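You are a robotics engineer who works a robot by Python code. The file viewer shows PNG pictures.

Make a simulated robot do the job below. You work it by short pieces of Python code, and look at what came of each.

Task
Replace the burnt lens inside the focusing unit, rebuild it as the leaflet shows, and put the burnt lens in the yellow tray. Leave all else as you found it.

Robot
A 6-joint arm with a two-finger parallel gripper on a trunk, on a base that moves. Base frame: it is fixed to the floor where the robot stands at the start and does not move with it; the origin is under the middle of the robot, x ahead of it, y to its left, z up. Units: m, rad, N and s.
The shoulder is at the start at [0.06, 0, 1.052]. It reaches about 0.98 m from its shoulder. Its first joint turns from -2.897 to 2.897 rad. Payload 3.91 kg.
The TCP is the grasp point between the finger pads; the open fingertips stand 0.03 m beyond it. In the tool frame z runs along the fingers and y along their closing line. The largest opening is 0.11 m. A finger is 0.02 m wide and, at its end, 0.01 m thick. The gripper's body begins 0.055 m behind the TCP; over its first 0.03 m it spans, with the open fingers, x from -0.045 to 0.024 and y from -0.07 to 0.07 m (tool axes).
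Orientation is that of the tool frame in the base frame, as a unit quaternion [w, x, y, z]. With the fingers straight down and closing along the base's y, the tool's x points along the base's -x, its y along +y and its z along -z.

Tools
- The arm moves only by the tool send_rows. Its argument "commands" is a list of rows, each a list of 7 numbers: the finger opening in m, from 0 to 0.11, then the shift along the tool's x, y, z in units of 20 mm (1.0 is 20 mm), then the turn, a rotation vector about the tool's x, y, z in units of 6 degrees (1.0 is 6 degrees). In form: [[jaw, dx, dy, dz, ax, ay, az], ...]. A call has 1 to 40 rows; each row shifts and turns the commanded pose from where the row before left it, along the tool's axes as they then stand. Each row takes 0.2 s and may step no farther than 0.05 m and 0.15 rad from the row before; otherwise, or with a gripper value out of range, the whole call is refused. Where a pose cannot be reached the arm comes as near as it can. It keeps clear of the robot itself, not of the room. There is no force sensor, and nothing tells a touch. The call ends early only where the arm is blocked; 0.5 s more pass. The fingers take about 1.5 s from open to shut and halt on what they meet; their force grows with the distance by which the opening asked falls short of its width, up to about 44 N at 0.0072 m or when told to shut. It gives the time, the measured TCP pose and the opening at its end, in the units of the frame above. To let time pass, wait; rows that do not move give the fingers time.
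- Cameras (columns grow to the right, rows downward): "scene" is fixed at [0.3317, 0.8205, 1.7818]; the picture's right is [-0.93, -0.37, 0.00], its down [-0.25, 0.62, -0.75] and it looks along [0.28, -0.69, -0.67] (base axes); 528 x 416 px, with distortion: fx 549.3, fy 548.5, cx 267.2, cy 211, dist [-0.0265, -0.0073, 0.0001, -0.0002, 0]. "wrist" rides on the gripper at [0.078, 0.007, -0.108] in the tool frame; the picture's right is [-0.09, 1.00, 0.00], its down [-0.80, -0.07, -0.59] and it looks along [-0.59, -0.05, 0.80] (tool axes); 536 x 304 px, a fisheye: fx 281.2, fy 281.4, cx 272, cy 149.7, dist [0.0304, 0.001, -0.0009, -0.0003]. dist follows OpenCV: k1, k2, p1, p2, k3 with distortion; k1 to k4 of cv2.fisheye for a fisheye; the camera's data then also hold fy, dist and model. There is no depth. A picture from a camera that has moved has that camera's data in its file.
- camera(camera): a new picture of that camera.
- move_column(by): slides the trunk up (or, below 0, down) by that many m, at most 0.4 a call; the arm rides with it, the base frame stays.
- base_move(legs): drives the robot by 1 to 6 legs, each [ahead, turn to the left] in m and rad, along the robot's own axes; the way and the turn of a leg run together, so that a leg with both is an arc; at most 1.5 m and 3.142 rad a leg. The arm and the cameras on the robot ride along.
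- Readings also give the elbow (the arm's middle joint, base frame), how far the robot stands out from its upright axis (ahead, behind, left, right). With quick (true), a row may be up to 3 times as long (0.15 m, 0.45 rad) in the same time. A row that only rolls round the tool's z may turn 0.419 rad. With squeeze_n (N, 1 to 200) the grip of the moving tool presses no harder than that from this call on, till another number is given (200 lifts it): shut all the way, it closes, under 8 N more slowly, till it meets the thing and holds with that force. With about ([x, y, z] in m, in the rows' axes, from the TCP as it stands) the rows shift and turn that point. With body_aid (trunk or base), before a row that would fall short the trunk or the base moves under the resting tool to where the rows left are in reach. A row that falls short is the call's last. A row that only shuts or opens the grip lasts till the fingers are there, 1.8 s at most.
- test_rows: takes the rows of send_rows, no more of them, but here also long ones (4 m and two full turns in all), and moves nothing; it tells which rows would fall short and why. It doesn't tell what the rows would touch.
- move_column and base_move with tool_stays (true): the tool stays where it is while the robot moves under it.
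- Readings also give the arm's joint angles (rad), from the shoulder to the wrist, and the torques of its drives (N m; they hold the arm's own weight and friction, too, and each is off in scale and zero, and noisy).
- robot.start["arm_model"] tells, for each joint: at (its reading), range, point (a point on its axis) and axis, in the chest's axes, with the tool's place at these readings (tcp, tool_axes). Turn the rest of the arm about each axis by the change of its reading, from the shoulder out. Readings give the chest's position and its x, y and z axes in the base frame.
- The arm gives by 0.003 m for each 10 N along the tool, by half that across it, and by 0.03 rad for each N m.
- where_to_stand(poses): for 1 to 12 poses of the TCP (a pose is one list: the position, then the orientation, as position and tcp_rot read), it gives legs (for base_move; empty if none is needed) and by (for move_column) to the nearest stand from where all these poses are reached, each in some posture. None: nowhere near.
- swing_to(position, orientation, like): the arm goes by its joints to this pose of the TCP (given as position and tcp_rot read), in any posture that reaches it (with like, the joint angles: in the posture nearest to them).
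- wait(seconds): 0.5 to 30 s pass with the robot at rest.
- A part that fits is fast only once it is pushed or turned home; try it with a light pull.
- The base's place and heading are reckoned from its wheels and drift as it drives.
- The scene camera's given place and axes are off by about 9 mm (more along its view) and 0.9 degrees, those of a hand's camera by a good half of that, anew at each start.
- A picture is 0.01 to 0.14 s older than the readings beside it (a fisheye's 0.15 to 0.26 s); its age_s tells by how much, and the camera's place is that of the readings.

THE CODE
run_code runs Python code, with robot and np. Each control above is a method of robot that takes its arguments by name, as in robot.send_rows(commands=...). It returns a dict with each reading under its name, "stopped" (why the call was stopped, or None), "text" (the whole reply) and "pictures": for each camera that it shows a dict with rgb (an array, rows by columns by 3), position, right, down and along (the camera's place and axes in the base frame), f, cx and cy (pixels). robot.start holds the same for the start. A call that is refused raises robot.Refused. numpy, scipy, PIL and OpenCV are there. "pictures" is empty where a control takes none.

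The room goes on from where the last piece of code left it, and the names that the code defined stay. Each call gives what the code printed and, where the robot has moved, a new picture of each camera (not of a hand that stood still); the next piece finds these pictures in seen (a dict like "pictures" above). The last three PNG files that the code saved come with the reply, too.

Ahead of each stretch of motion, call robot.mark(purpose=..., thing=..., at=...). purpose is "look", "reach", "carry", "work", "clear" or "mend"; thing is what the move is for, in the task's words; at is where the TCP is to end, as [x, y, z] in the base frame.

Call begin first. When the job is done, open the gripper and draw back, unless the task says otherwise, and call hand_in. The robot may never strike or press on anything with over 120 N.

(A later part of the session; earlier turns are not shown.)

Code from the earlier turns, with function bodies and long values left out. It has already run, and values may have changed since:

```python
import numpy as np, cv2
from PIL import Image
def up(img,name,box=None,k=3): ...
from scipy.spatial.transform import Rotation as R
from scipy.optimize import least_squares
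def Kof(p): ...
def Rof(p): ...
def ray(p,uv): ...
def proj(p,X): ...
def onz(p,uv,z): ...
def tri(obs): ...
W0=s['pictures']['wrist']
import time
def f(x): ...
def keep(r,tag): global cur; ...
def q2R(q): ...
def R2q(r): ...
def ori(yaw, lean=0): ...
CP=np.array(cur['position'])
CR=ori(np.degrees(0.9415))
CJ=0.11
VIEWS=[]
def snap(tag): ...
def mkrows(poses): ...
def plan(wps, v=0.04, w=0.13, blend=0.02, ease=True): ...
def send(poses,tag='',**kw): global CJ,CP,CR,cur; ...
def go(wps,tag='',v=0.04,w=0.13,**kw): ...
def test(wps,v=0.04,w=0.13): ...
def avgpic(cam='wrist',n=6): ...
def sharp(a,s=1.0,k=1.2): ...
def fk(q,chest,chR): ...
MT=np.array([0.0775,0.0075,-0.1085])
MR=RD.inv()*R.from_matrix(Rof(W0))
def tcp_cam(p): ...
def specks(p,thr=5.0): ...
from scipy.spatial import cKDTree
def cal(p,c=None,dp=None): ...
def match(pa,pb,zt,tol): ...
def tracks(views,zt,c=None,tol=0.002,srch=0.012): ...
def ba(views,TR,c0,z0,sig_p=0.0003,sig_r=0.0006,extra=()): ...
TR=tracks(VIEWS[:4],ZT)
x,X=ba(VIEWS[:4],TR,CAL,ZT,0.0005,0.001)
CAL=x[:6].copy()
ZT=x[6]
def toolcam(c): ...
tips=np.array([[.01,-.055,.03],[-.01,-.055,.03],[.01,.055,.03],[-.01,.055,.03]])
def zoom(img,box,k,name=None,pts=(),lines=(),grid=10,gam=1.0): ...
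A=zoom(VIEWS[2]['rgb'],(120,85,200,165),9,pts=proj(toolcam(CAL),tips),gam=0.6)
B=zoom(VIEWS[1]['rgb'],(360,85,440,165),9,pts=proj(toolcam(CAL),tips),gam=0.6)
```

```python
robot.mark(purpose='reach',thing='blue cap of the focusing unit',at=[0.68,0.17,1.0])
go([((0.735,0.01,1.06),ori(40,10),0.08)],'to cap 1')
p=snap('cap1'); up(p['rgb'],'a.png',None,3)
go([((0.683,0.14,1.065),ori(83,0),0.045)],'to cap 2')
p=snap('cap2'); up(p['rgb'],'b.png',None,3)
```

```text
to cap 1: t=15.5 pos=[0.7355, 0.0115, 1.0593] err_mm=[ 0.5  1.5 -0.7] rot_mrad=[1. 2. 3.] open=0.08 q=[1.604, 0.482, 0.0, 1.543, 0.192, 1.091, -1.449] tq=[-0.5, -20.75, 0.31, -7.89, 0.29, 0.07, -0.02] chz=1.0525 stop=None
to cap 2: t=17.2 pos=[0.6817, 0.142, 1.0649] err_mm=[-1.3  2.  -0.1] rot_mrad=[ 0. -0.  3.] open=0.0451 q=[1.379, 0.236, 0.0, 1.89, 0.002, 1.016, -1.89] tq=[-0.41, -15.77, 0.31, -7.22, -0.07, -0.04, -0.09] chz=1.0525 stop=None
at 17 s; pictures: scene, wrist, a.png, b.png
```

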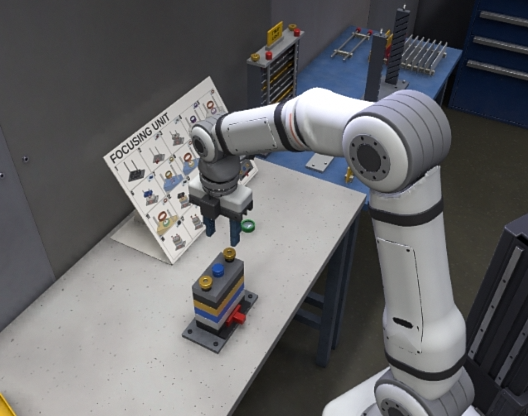

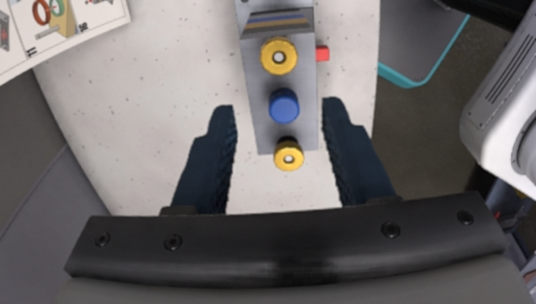

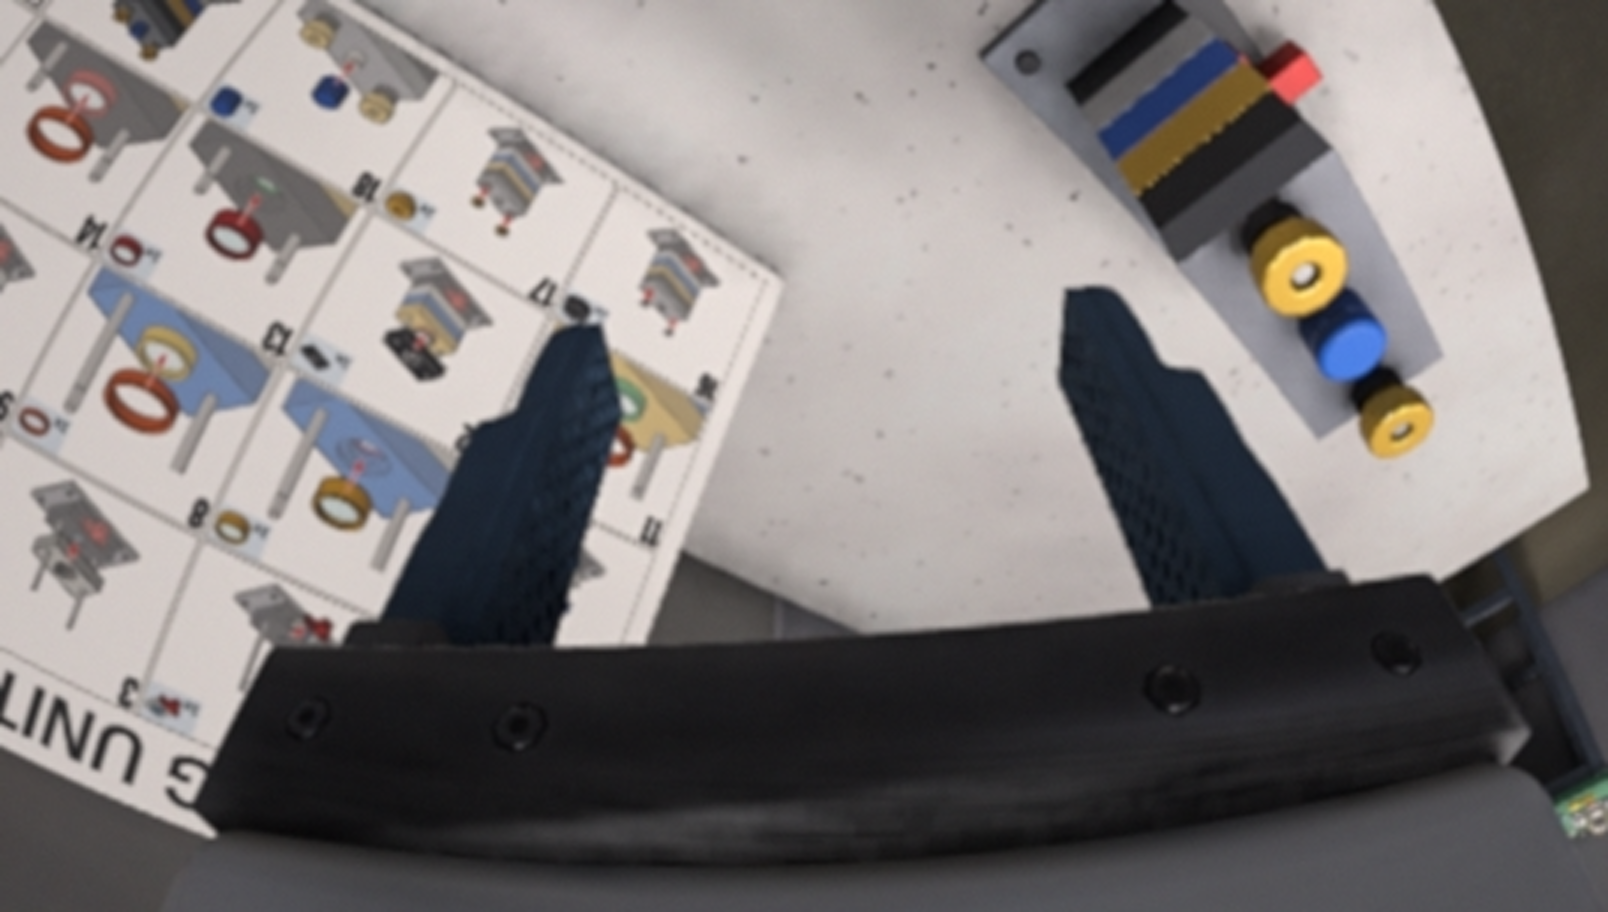

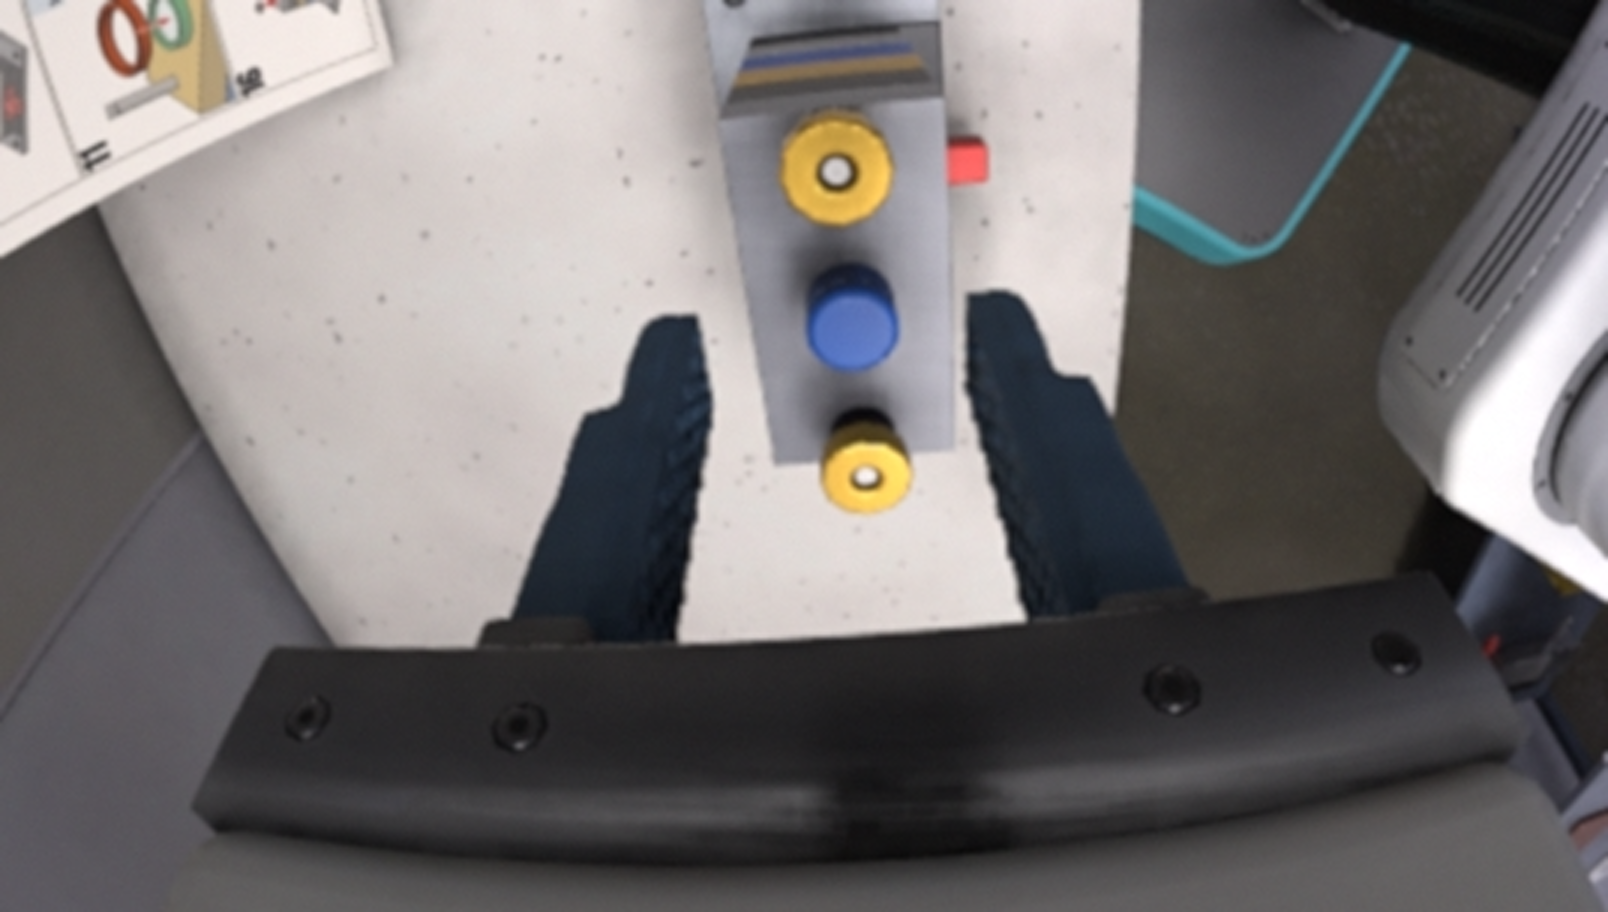

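```python
print([p['tag'] for p in VIEWS])
zoom(VIEWS[6]['rgb'],(205,0,345,180),8,'a.png',gam=0.7)
zoom(VIEWS[5]['rgb'],(320,0,490,160),8,'b.png',gam=0.7)
zoom(VIEWS[5]['rgb'],(170,90,230,150),10,'c.png',gam=0.6)
```

```text
['tray', 'unit1', 'unit2', 'lens1', 'leaf1', 'cap1', 'cap2']
at 17 s; pictures: a.png, b.png, c.png
```

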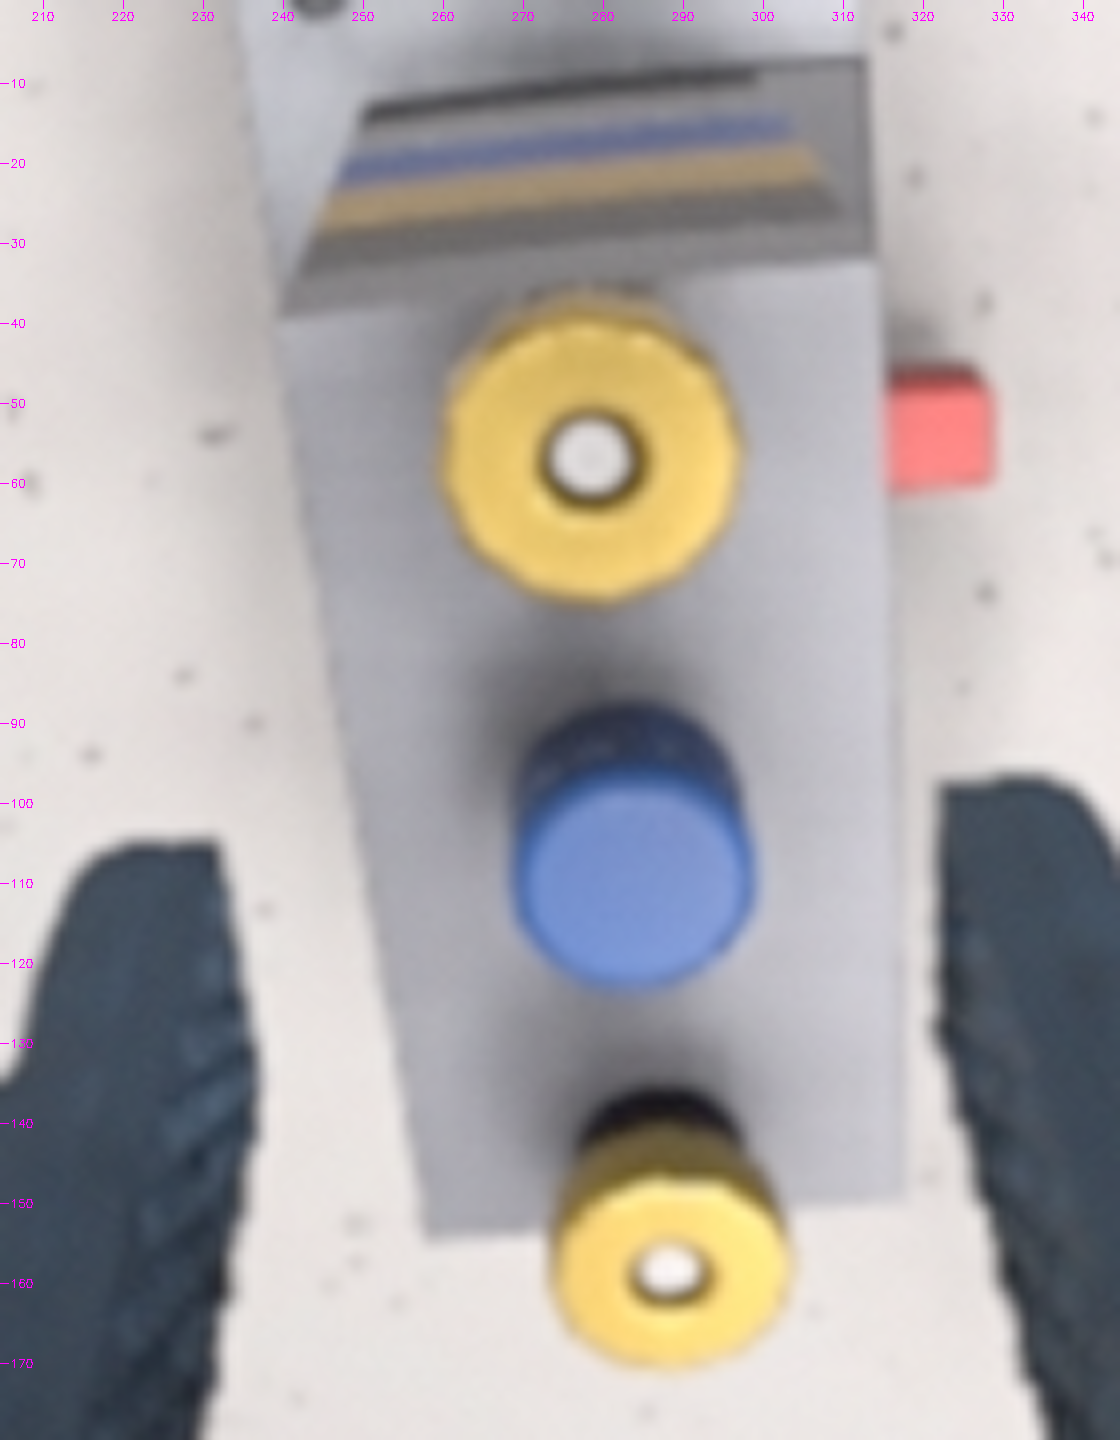

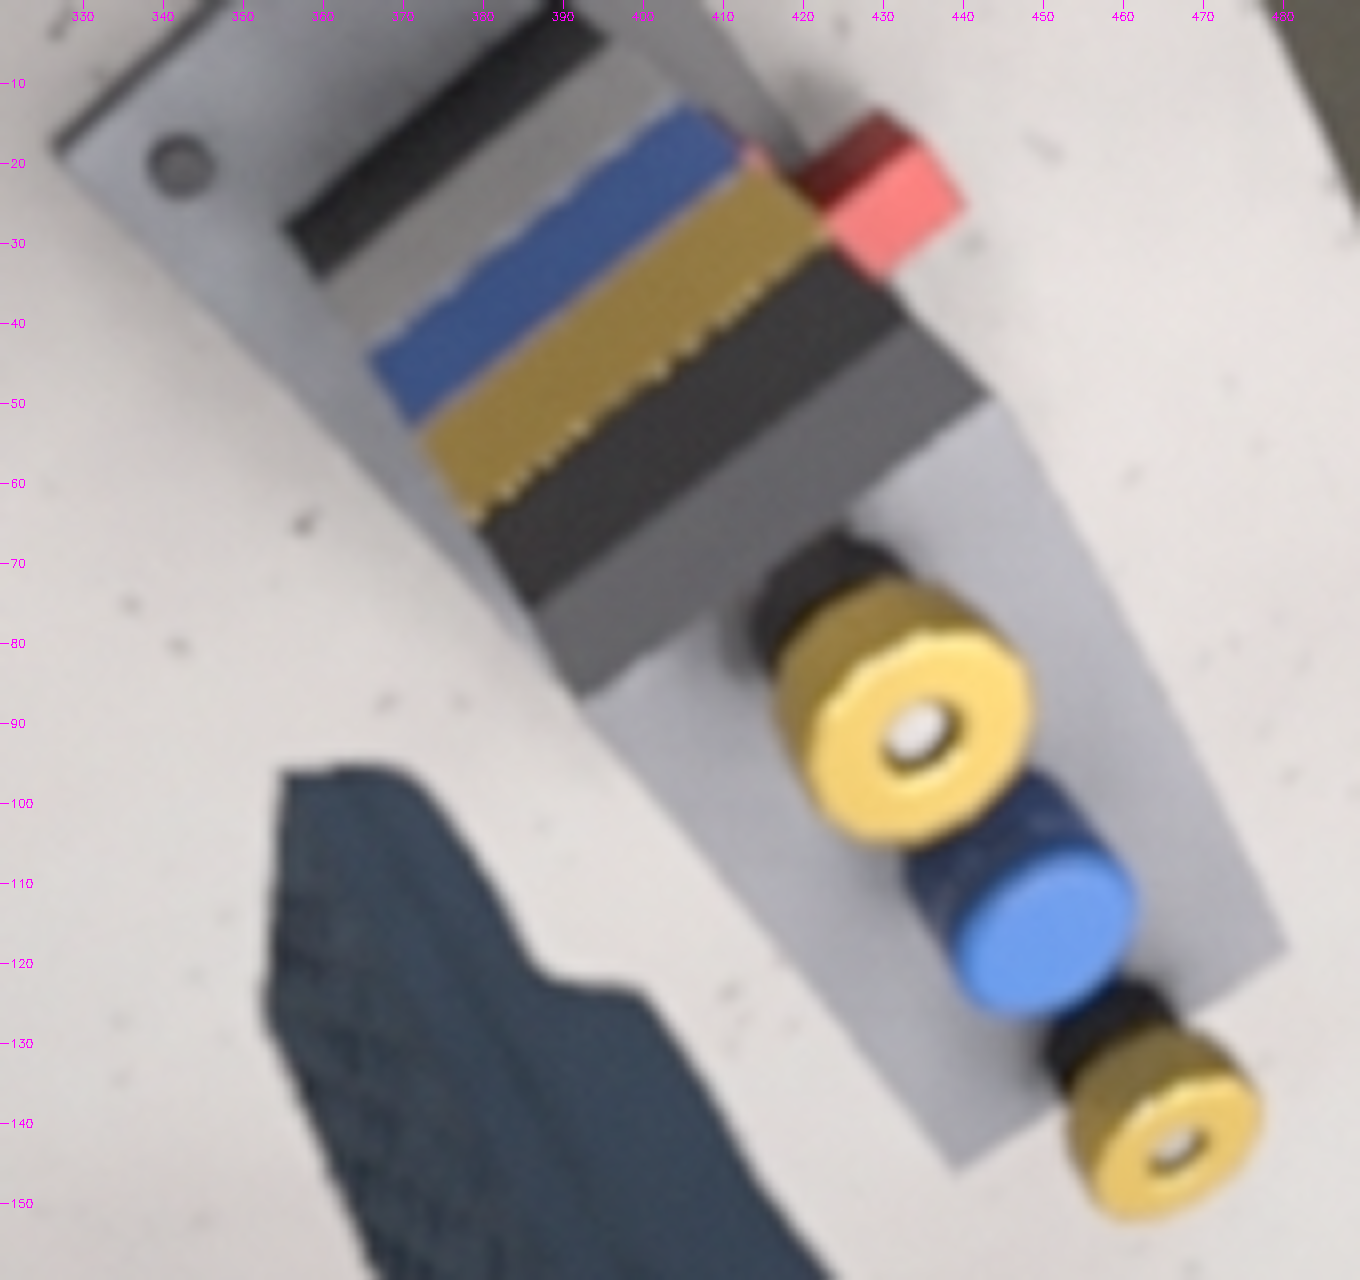

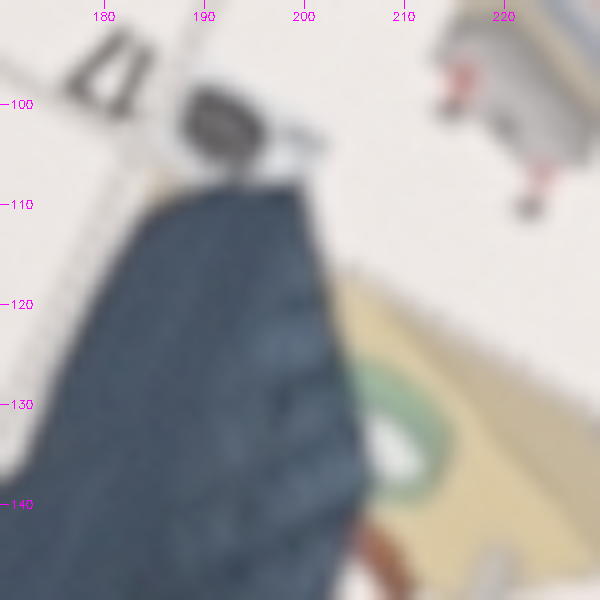

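```python
for p in VIEWS: p['sp']=specks(p,3.5)
VIEWS[4]['sp']=np.zeros((0,3))
PT={'rodA':{6:(278.3,56.7),5:(433.9,90.6),2:(272.3,86.1)},
'rodB':{6:(288.2,158.3),5:(466.2,142.7),1:(270.2,118.1),2:(394.3,78.4)},
'c+-':{6:(239.2,39.6),5:(392.2,87.1),2:(262.8,107.7)},
'c--':{6:(314.2,31.9),5:(444.1,49.2),1:(148.1,88.3),2:(255.3,40.6)},
'c++':{6:(257.6,154.9),5:(439.2,146.3),1:(285.2,132.3)},
'c-+':{6:(318.2,149.4),5:(480.9,118.3),1:(279.2,71.4),2:(398.7,33.1)},
'cap':{6:(283.8,109.6),5:(450.3,116.2),1:(213.7,120.2),2:(334.9,78.3)},
's+-':{5:(342.2,20.3),2:(250.6,62.6)},
's--':{1:(172.3,43.8),2:(243.6,11.1)},
's-+':{1:(290.9,28.1),2:(368.4,3.6)}}
FT=[(0.11,[(173.7,110.3),(182.5,139.3),(381.2,94.7),(377.6,124.0)]),(0.08,[(199.75,107.75),(206.75,137.5),(354.7,95.8),(352.4,125.8)]),(0.045,[(231.8,104.4),(236.9,135.2),(321.9,97.2),(321.4,127)])]
def tri2(obs):
    A=np.zeros((3,3));b=np.zeros(3)
    for p,uv in obs:
        d=ray(p,uv);M=np.eye(3)-np.outer(d,d);A+=M;b+=M@p['position']
    X=np.linalg.solve(A,b)
    return X,np.concatenate([proj(p,X)-uv for p,uv in obs])
def ex_pts(vs,c): return np.concatenate([tri2([(vs[i],uv) for i,uv in o.items()])[1] for o in PT.values()])/0.35
def tipres(c,g):
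    tc=toolcam(c);e=[]
    for o,uv in FT:
        w,dl,dz=g;h=o/2+dl
        e.append(((proj(tc,[[w,-h,.03+dz],[-w,-h,.03+dz],[w,h,.03+dz],[-w,h,.03+dz]])-uv)/[[.3,.3],[.4,1.],[.3,.3],[.4,1.]]).ravel())
    return np.concatenate(e)
r=least_squares(lambda y:np.r_[tipres(y[:6],y[6:]),y[:3]/.004,y[3:6]/.007,(y[6]-.01)/.001,y[7]/.002,y[8]/.0005],np.r_[np.zeros(6),.01,0,0],x_scale=1e-3);print(r.x*1000,r.cost)
TR=tracks(VIEWS,ZT,CAL)
x,X=ba(VIEWS,TR,CAL,ZT,0.0008,0.0015,extra=[ex_pts]); print(x[7:].reshape(-1,6)*1000)
vs=[cal(p,x[:6],d) for p,d in zip(VIEWS,x[7:].reshape(-1,6))]
for k,o in PT.items(): print(k,*tri2([(vs[i],uv) for i,uv in o.items()]))
r=least_squares(lambda g:tipres(x[:6],g),[.01,0,0],x_scale=1e-3);print(r.x*1000,r.fun)
```

```text
[-3.2729 -4.4687  7.4561  0.9959  2.6944 -0.3211  9.4007  1.0775 -0.1165] 6.494714420714866
n 161 rms 0.11225588699823531 med 0.05549113814797124 cost 120.54740586165792
cal [-1.6398 -4.2904  1.1542 -2.6006  4.9296  0.6385] +- [0.6438 0.596  3.2204 1.0411 1.5933 1.7998] zt 0.8251298957449691 0.0032505920387235166
[[-0.01    0.7643 -0.416   0.8187  0.9892  2.0119]
 [-0.3219 -1.1601 -1.2604  0.4674 -0.3754  1.7878]
 [-0.2468 -0.8187  0.8677  1.0741  0.007   3.2462]
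 [ 0.5237  1.2291 -1.4693 -2.0588  2.7502 -2.2195]
 [-0.     -0.      0.      0.     -0.     -0.    ]
 [-0.3434  0.4581  0.3144  1.5724 -3.9327  1.2981]
 [ 0.3983 -0.4727  1.9637 -1.4964  1.332  -6.675 ]]
rodA [0.6774 0.1238 0.9862] [-0.0997  0.0375  0.0522 -0.0367 -0.0285 -0.0254]
rodB [0.6867 0.2115 0.9865] [-0.0541  0.1322  0.079  -0.3035 -0.0121  0.108   0.0807  0.1735]
c+- [0.7036 0.1109 0.9647] [ 0.0358 -0.2921 -0.1015  0.4746 -0.0046 -0.3651]
c-- [0.6487 0.1173 0.9648] [-0.2883  0.7562  0.0326 -0.4345 -0.0839  0.0275 -0.3634  0.0264]
c++ [0.7155 0.2186 0.965 ] [ 0.2232  0.1815 -0.171  -0.092  -0.0462  0.117 ]
c-+ [0.6597 0.2241 0.9654] [-0.231   0.2724  0.1334 -0.2414 -0.1116 -0.2156 -0.045   0.2513]
cap [0.682  0.168  0.9814] [-0.0823  0.3509  0.121  -0.2564  0.1748  0.0542 -0.387   0.1011]
s+- [0.7059 0.0925 0.8369] [-0.0185  0.0508 -0.0261 -0.046 ]
s-- [0.6426 0.0993 0.8368] [ 0.025   0.0512 -0.0238 -0.0566]
s-+ [0.6578 0.2423 0.8374] [-0.009  -0.0238  0.0079  0.0243]
[ 9.6759  1.6166 -4.9685] [-1.248   0.955  -0.9726  0.0202 -3.5465 -0.3957 -3.1671  0.9396 -3.0369 -0.0352 -1.1211 -0.2529 -3.2426 -0.2404 -2.3619  0.6924 -4.8991  0.5602
 -2.3562 -0.3841 -1.436   0.9598 -0.4613  1.4955]
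at 17 s; pictures: none, as the robot has not moved
```

```python
def ex_tips(vs,c):
    g=np.array([.0095,.001,0])
    for it in range(2):
        f0=np.r_[tipres(c,g),g[2]/.0005];J=np.stack([(np.r_[tipres(c,g+d),(g+d)[2]/.0005]-f0)/1e-5 for d in np.eye(3)*1e-5],1)
        g=g-np.linalg.lstsq(J,f0,rcond=None)[0]
    ex_tips.g=g
    return np.r_[tipres(c,g),g[2]/.0005]
x,X=ba(VIEWS,TR,x[:6],x[6],0.0008,0.002,extra=[ex_pts,ex_tips]); print(x[7:].reshape(-1,6)*1000,ex_tips.g)
CAL=x[:6].copy();ZT=x[6];MAP=X.copy()
for p,d in zip(VIEWS,x[7:].reshape(-1,6)): p['dp']=d
vs=[cal(p,CAL,p['dp']) for p in VIEWS]
P3={k:tri2([(vs[i],uv) for i,uv in o.items()])[0] for k,o in PT.items()}
for k in P3: print(k,P3[k],round((P3[k][2]-ZT)*1000,1))
print(tipres(CAL,ex_tips.g))
d=P3['rodB']-P3['rodA'];print('rod dist',np.linalg.norm(d),np.degrees(np.arctan2(d[1],d[0])))
for a,b in [('c+-','c++'),('c--','c-+'),('c--','c+-'),('c-+','c++'),('s--','s-+')]:
    d=P3[b]-P3[a];print(a,b,np.linalg.norm(d),np.degrees(np.arctan2(d[1],d[0])))
print(np.mean([P3[k] for k in ('c+-','c++','c--','c-+')],0),(P3['rodA']+P3['rodB'])/2)
def circ(c,r,z=None,n=49):
    a=np.linspace(0,2*np.pi,n);return np.c_[c[0]+r*np.cos(a),c[1]+r*np.sin(a),np.full(n,c[2] if z is None else z)]
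# plate boundaries on the near corner edge, from picture cap1
def zon(p,uv,xy):
    d=ray(p,uv);o=p['position'];t=np.dot(np.array(xy[:2])-o[:2],d[:2])/np.dot(d[:2],d[:2]);return (o+d*t)[2]
for uv in [(355,28.3),(359.5,35.2),(365.3,44.3),(371.5,53.7),(378.8,65.2),(386,76.3),(392.2,87.1)]: print(round((zon(vs[5],uv,P3['c+-'])-ZT)*1000,1))
zc=P3['c+-'][2]
def model(p):
    L=[]
    for k in ('rodA','rodB'):
        L+=[proj(p,circ(P3[k],0.012,zc+0.022)),proj(p,circ(P3[k],0.012,zc+0.014)),proj(p,circ(P3[k],0.009,zc))]
    L+=[proj(p,circ(P3['cap'],0.011,zc+0.0165)),proj(p,circ(P3['cap'],0.011,zc))]
    return L
zoom(vs[5]['rgb'],(400,55,490,160),10,'a.png',lines=model(vs[5]),gam=0.7)
zoom(vs[6]['rgb'],(245,25,325,180),8,'b.png',lines=model(vs[6]),gam=0.7)
```

```text
n 161 rms 0.11168414554241209 med 0.057735334098310886 cost 116.97776690061852
cal [-2.4222 -4.8088  7.1387 -2.7226  5.1937 -0.0524] +- [0.3309 0.2035 0.6976 1.212  1.2624 1.0858] zt 0.8191251190164703 0.001064342537816405
[[-0.0212  0.4572 -0.2442  0.8262  1.2971  2.4019]
 [-0.1248 -0.7209 -1.215   0.8373 -0.6029  2.1195]
 [ 0.049  -0.3512  0.8871  1.3767 -0.2488  3.5346]
 [ 0.2881  1.8299 -1.5555 -1.5059  3.4717 -2.0275]
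 [-0.     -0.     -0.     -0.     -0.     -0.    ]
 [-0.9449 -0.2074  0.1993  1.2937 -4.2415  1.2988]
 [ 0.7538 -1.0077  1.9283 -1.9827  0.8231 -7.0283]] [ 0.0095  0.0012 -0.0002]
rodA [0.6785 0.1239 0.9804] 161.2
rodB [0.6877 0.2115 0.9806] 161.4
c+- [0.7047 0.1109 0.9588] 139.7
c-- [0.6498 0.1172 0.959 ] 139.8
c++ [0.7165 0.2186 0.9591] 140.0
c-+ [0.6607 0.2241 0.9595] 140.3
cap [0.683  0.168  0.9755] 156.4
s+- [0.7071 0.0925 0.831 ] 11.9
s-- [0.6438 0.0992 0.8309] 11.7
s-+ [0.6588 0.2423 0.8314] 12.3
[ 0.5955  0.4453  0.0413 -0.4224 -0.0964 -0.3164 -0.6675  0.6052 -0.2693 -0.5628  0.5752 -0.706  -0.4212 -0.2314 -0.3638  0.3444 -0.9957  0.0356
  0.1787 -0.8455  0.5122  0.9072  0.8571  1.137 ]
rod dist 0.0881115611540639 84.01619433940121
c+- c++ 0.10830780688439122 83.73720435141459
c-- c-+ 0.10737356546746642 84.14131272930196
c-- c+- 0.055240038268761615 -6.570164249809228
c-+ c++ 0.05600112057784007 -5.606660775359579
s-- s-+ 0.14383430079902673 84.02028354216442
[0.6829 0.1677 0.9591] [0.6831 0.1677 0.9805]
13.6
33.8
57.4
79.2
102.5
122.4
139.2
at 17 s; pictures: a.png, b.png
```

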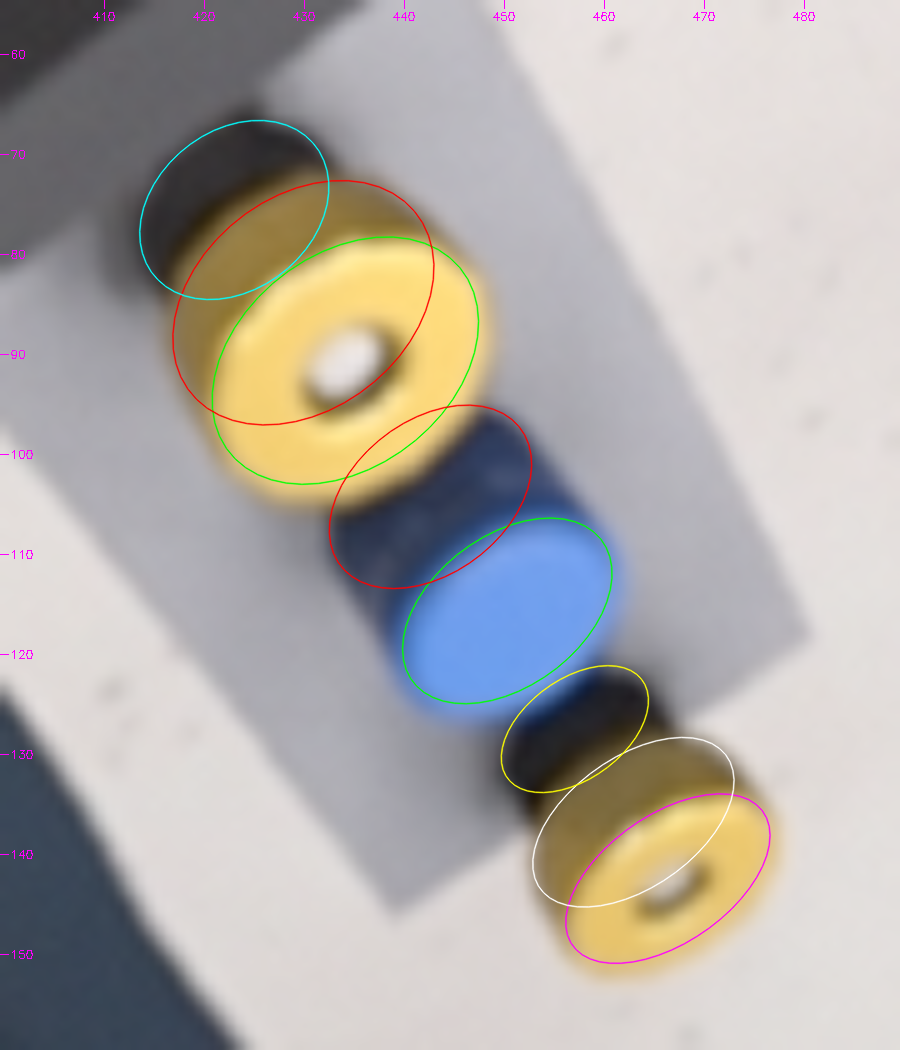

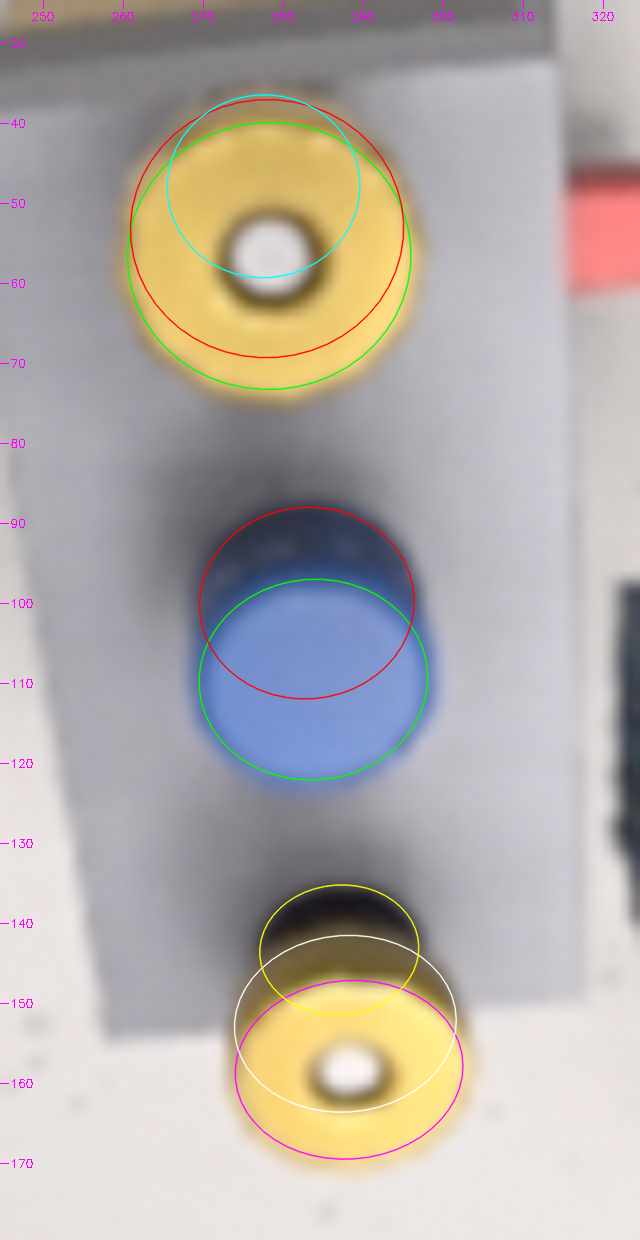

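```python
MTc=MT+CAL[:3]; MRc=MR*R.from_rotvec(CAL[3:6])
UC=np.array([0.6830,0.1677]); YAW=84.0; UA=np.array([np.cos(np.radians(YAW)),np.sin(np.radians(YAW))]); UN=np.array([UA[1],-UA[0]])
RA=UC-0.044*UA; RB=UC+0.044*UA; ZC=0.9591
def setcam(p,P,Rr):
    q=dict(p);M=(Rr*MRc).as_matrix();q['position']=P+Rr.apply(MTc);q['right'],q['down'],q['along']=M[:,0],M[:,1],M[:,2];return q
def loc(p,verbose=True):
    P0,R0=tcp_cam(p)
    P0=(P0+p['tcp'])/2
    sp=specks(p,3.0);p['sp']=sp
    y=np.zeros(6);n=0;rms=0;sd=np.zeros(6)
    mk=lambda y:setcam(p,P0+y[:3],R.from_rotvec(y[3:])*R0)
    if len(sp)>=4:
      for tol in (6,1.5,0.8):
        c=mk(y);vis=((MAP-c['position'])@c['along'])>0.05
        U=proj(c,MAP[vis]);Mv=MAP[vis]
        D=sp[:,None,:2]-U[None];dd=np.linalg.norm(D,axis=2)
        if tol==6:
            Dm=D[dd<tol]
            if len(Dm)<4: break
            T=cKDTree(Dm);nn=np.array([len(a) for a in T.query_ball_point(Dm,1.0)]);dd=np.linalg.norm(D-Dm[nn.argmax()],axis=2);tol=1.8
        j=dd.argmin(1);m=dd[np.arange(len(sp)),j]<tol
        n=m.sum()
        if n<4: y=np.zeros(6);break
        f=lambda y:np.r_[((proj(mk(y),Mv[j[m]])-sp[m,:2])/0.18).ravel(),y[:3]/0.001,y[3:]/[0.002,0.002,0.004]]
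        r=least_squares(f,y,x_scale=1e-3,loss='soft_l1',f_scale=1.5);y=r.x;rms=np.sqrt(np.mean(r.fun[:-6]**2))*0.18;sd=np.sqrt(np.diag(np.linalg.inv(r.jac.T@r.jac)))
    P=P0+y[:3];Rr=R.from_rotvec(y[3:])*R0
    p['P']=P;p['R']=Rr;p['c']=setcam({k:p[k] for k in ('f','fy','cx','cy','dist','model','rgb')},P,Rr);p['n']=n
    Rn=R.from_matrix(Rof(p['c']))*(R.from_matrix(Rof(cal(p)))).inv()
    p['dp']=np.r_[p['c']['position']-cal(p)['position'],Rn.as_rotvec()]
    if verbose: print(f"  loc {p['tag']}: n={n}/{len(sp)} rms={rms:.2f} P={np.round(P,4)} P-cmd={np.round((P-p['cp'])*1000,1)} P-read={np.round(y[:3]*1000,1)} sd={np.round(sd[:3]*1000,2)} rot-cmd={np.round((Rr*p['cr'].inv()).as_rotvec()*1000,1)}")
    return p
for p in VIEWS:
    if p['tag']!='leaf1':
        sp,dp=p['sp'],p['dp'];loc(p);p['sp']=sp
OFF=np.array([-0.0005,0.0012,0.0])
def look(tag,upd=True):
    global OFF
    p=loc(snap(tag))
    if upd: OFF=p['P']-p['cp']
    return p
def at(xy,z): return np.array([xy[0],xy[1],z])-OFF
go([(at(UC,1.012),ori(YAW),0.042)],'over cap',v=0.025)
p=look('cap3')
def fing(p,o=None):
    o=p['open'] if o is None else o
    return [proj(p['c'],p['P']+p['R'].apply([[.01,s*o/2,0],[.01,s*o/2,.03],[-.01,s*o/2,.03],[-.01,s*o/2,0]])) for s in(-1,1)]
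zoom(p['rgb'],(190,0,370,200),6,'a.png',lines=model(p['c'])+fing(p),gam=0.7)
```

```text
loc tray: n=57/120 rms=0.08 P=[0.666  0.5059 1.0699] P-cmd=[-0.4  0.7  0.9] P-read=[-0.3  0.7  0.3] sd=[0.24 0.23 0.22] rot-cmd=[0.9 1.8 3.2]
  loc unit1: n=115/148 rms=0.12 P=[0.659  0.2215 1.0594] P-cmd=[-1.   1.5 -0.6] P-read=[ 0.1 -0.4 -0.5] sd=[0.12 0.1  0.06] rot-cmd=[ 2.5 -6.1  3.9]
  loc unit2: n=113/147 rms=0.09 P=[0.6752 0.127  1.0586] P-cmd=[ 0.2  2.  -1.4] P-read=[ 0.5 -0.1  0.1] sd=[0.13 0.1  0.05] rot-cmd=[ 3.4 -5.4  6.2]
  loc lens1: n=63/111 rms=0.08 P=[ 0.7307 -0.0267  1.0213] P-cmd=[0.7 3.3 1.3] P-read=[ 0.3  1.6 -1.7] sd=[0.19 0.14 0.07] rot-cmd=[-2.1  1.4  1.1]
  loc cap1: n=48/129 rms=0.16 P=[0.7361 0.011  1.0588] P-cmd=[ 1.1  1.  -1.2] P-read=[-0.  -0.2  0.1] sd=[0.23 0.18 0.31] rot-cmd=[ 2.7 -1.8  3.4]
  loc cap2: n=59/118 rms=0.14 P=[0.6831 0.1383 1.0646] P-cmd=[ 0.1 -1.7 -0.4] P-read=[ 1.4 -2.8  0.8] sd=[0.2  0.24 0.28] rot-cmd=[ 4.9  1.  -3.8]
over cap: t=18.6 pos=[0.6833, 0.1681, 1.0122] err_mm=[-0.2  1.6  0.2] rot_mrad=[-0. -3. -0.] open=0.0418 q=[1.325, 0.283, 0.0, 1.986, 0.002, 0.873, -1.848] tq=[-0.28, -16.19, 0.26, -6.9, 0.15, 0.1, -0.14] chz=1.0525 stop=None
  loc cap3: n=45/103 rms=0.19 P=[0.6842 0.1671 1.012 ] P-cmd=[0.7 0.6 0. ] P-read=[ 0.1 -0.8 -0.5] sd=[0.17 0.2  0.28] rot-cmd=[2.2 1.9 3.6]
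at 19 s; pictures: scene, wrist, a.png
```

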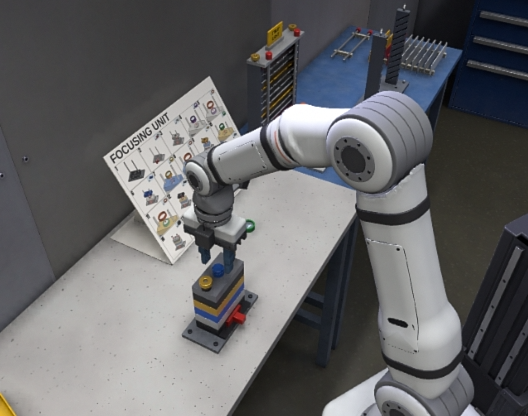

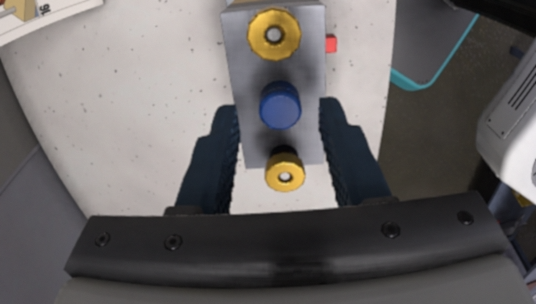

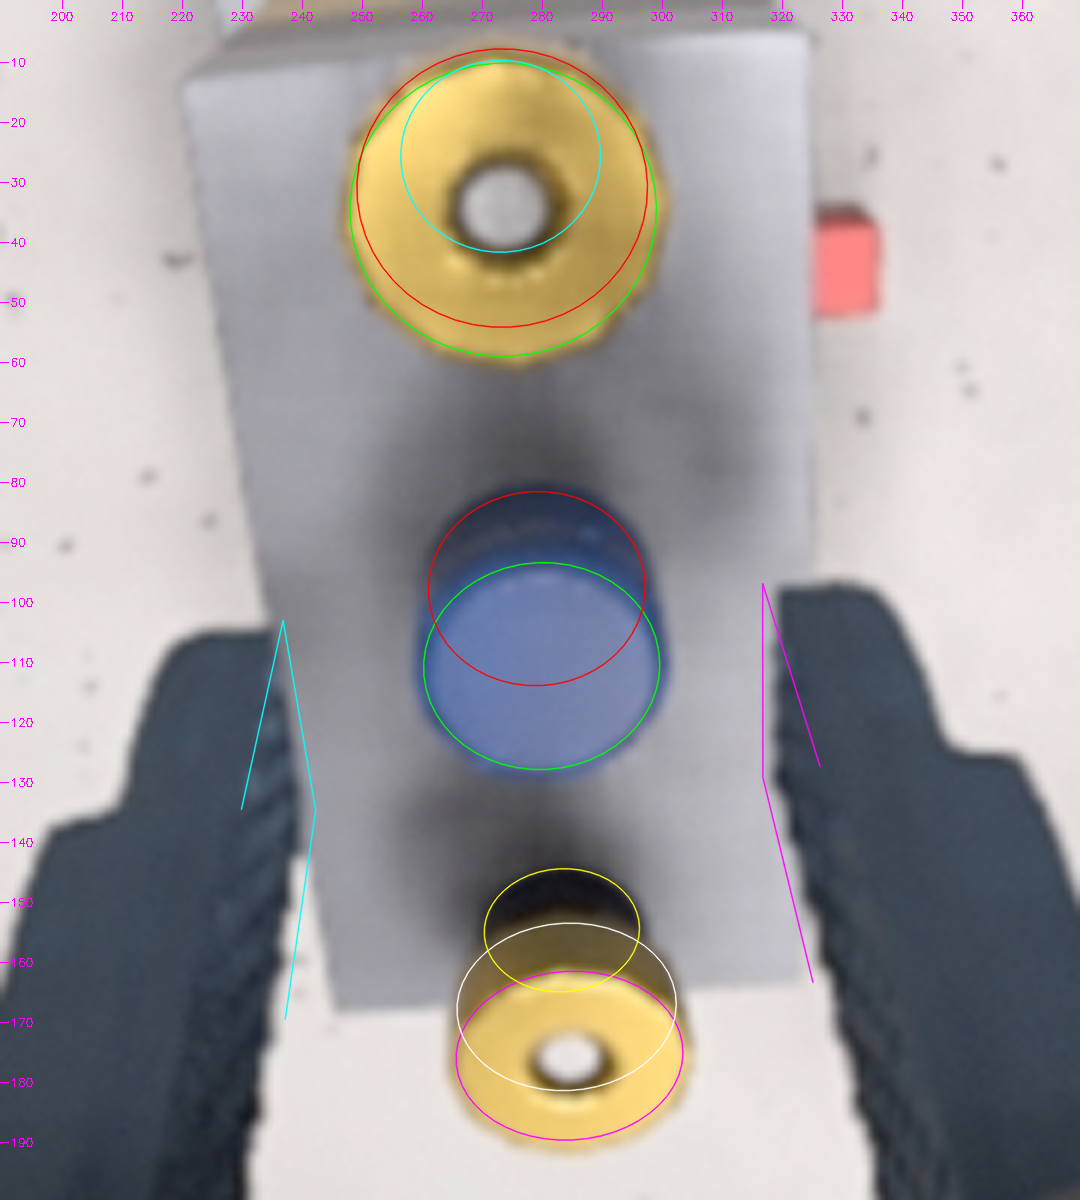

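```python
p=look('cap3b');print(p['age_s'],VIEWS[-2]['age_s'],p['position'],VIEWS[-2]['position'])
time.sleep(0.5)
p=look('cap3c');print(p['age_s'],p['position'])
```

```text
loc cap3b: n=46/87 rms=0.19 P=[0.6842 0.1672 1.0122] P-cmd=[0.7 0.7 0.2] P-read=[ 0.2 -0.7 -0.3] sd=[0.17 0.21 0.29] rot-cmd=[1.9 2.2 3.6]
0.188 0.188 [0.6689 0.0912 1.1211] [0.6689 0.0912 1.1211]
  loc cap3c: n=45/98 rms=0.19 P=[0.6841 0.1672 1.0119] P-cmd=[ 0.6  0.7 -0.1] P-read=[ 0.  -0.7 -0.6] sd=[0.16 0.2  0.29] rot-cmd=[2.  1.4 3.4]
0.188 [0.6689 0.0912 1.1211]
at 19 s; pictures: none, as the robot has not moved
```

```python
def plan(wps,v=0.04,w=0.13,ease=True):
    pts=[(CP,CR,CJ)]
    for wp in wps:
        P,Rr,j=wp
        pts.append((np.array(P,float) if P is not None else pts[-1][0],Rr if Rr is not None else pts[-1][1],j if j is not None else pts[-1][2]))
    vs=v if isinstance(v,(list,tuple)) else [v]*len(wps)
    T=[0]
    for i,(a,b) in enumerate(zip(pts[:-1],pts[1:])):
        rv=(a[1].inv()*b[1]).as_rotvec()
        T.append(T[-1]+max(np.linalg.norm(b[0]-a[0])/vs[i],np.linalg.norm(rv)/w,1e-3))
    if T[-1]>1.5: wts=[0.5]+[1.]*int(np.ceil(max(T[-1]-1.25,0)))+[0.55,0.2]
    elif T[-1]>0.01: wts=[1.,0.5]
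    else: wts=[1.]
    wts=np.array(wts);ts=np.cumsum(wts)/wts.sum()*T[-1]
    out=[]
    for t in ts:
        i=min(np.searchsorted(T,t-1e-9)-1,len(pts)-2);i=max(i,0)
        u=np.clip((t-T[i])/(T[i+1]-T[i]),0,1);a,b=pts[i],pts[i+1]
        out.append((a[0]+(b[0]-a[0])*u,a[1]*R.from_rotvec((a[1].inv()*b[1]).as_rotvec()*u),b[2]))
    return out
def jaw(j,tag='jaw',**kw): return send([(CP,CR,j)],tag,**kw)
go([(at(UC,0.9925),None,None)],'down cap',v=0.012)
p=look('cap4')
jaw(0.0,'grip cap',squeeze_n=28)
p=look('cap5',upd=False)
zoom(p['rgb'],(190,0,370,200),6,'a.png',lines=model(p['c'])+fing(p),gam=0.7)
```

```text
down cap: t=19.7 pos=[0.6836, 0.1695, 0.9945] err_mm=[1.2 2.5 1.9] rot_mrad=[ 1. -1. -0.] open=0.0418 q=[1.321, 0.307, 0.0, 2.011, 0.002, 0.824, -1.847] tq=[-0.64, -16.12, 0.39, -6.66, -0.03, -0.13, -0.03] chz=1.0525 stop=None
  loc cap4: n=41/90 rms=0.18 P=[0.6831 0.1686 0.9945] P-cmd=[0.7 1.6 1.9] P-read=[-0.4 -1.9  0.6] sd=[0.17 0.21 0.33] rot-cmd=[1.9 1.9 3.8]
grip cap: t=20.9 pos=[0.6838, 0.1695, 0.9948] err_mm=[1.4 2.5 2.2] rot_mrad=[ 1. -1. -0.] open=0.0234 q=[1.321, 0.307, 0.0, 2.009, 0.002, 0.826, -1.847] tq=[-0.47, -16.77, 0.41, -6.25, 0.08, -0.18, -0.09] chz=1.0525 stop=None
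  loc cap5: n=45/101 rms=0.18 P=[0.6831 0.1692 0.9937] P-cmd=[0.7 2.2 1.1] P-read=[-0.7 -1.3 -0.4] sd=[0.16 0.2  0.3 ] rot-cmd=[1.5 0.9 3.8]
at 21 s; pictures: scene, wrist, a.png
```

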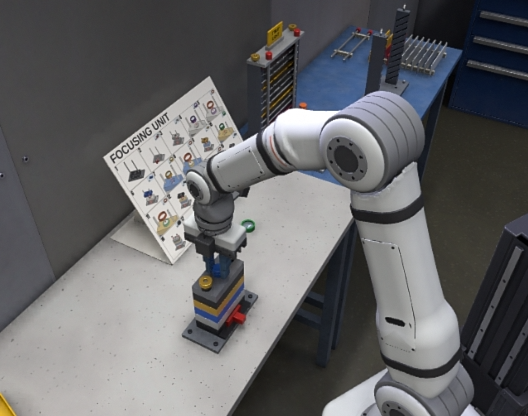

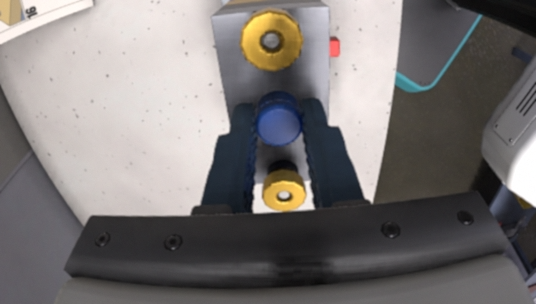

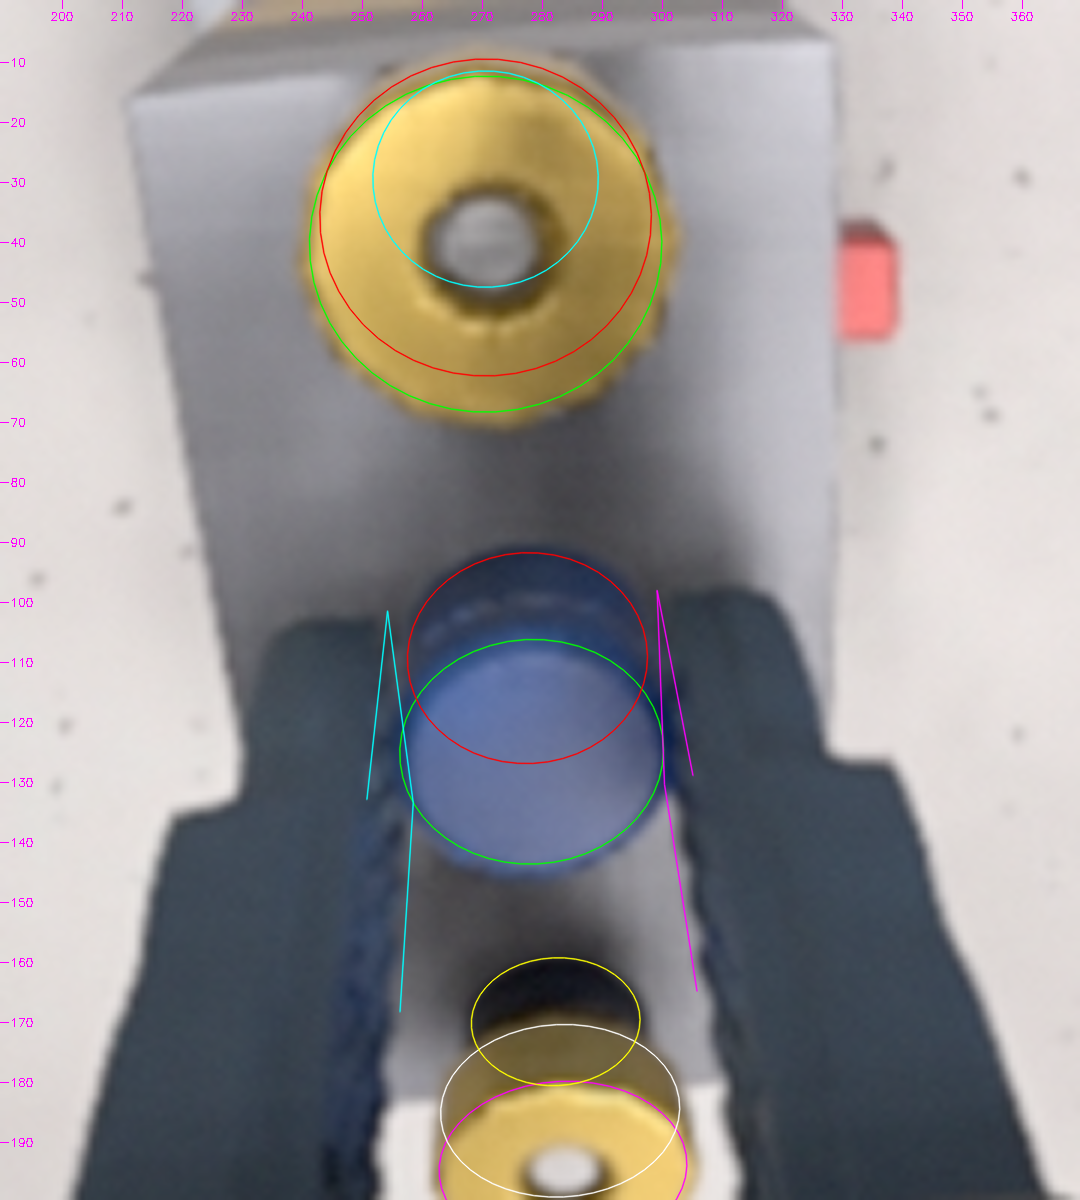

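```python
G={}
G['cap']=dict(P=p['P'].copy(),cp=CP.copy(),img=p['rgb'].copy(),open=p['open'])
robot.mark(purpose='work',thing='blue cap of the focusing unit',at=[0.683,0.168,1.02])
go([(CP+[0,0,0.009],None,None)],'pull cap',v=0.004)
p=look('cap6',upd=False)
zoom(p['rgb'],(190,0,370,200),6,'a.png',lines=model(p['c'])+fing(p),gam=0.7)
```

```text
pull cap: t=22.2 pos=[0.6817, 0.1685, 1.0019] err_mm=[-0.7  1.5  0.3] rot_mrad=[ 1. -1. -0.] open=0.0233 q=[1.323, 0.293, 0.0, 2.002, 0.002, 0.846, -1.848] tq=[-0.63, -16.36, 0.06, -7.02, -0.01, 0.09, -0.06] chz=1.0525 stop=None
  loc cap6: n=45/98 rms=0.18 P=[0.6825 0.1684 1.0014] P-cmd=[ 0.1  1.4 -0.2] P-read=[ 0.2 -0.5 -0.3] sd=[0.16 0.2  0.31] rot-cmd=[1.6 0.5 3.6]
at 22 s; pictures: scene, wrist, a.png
```

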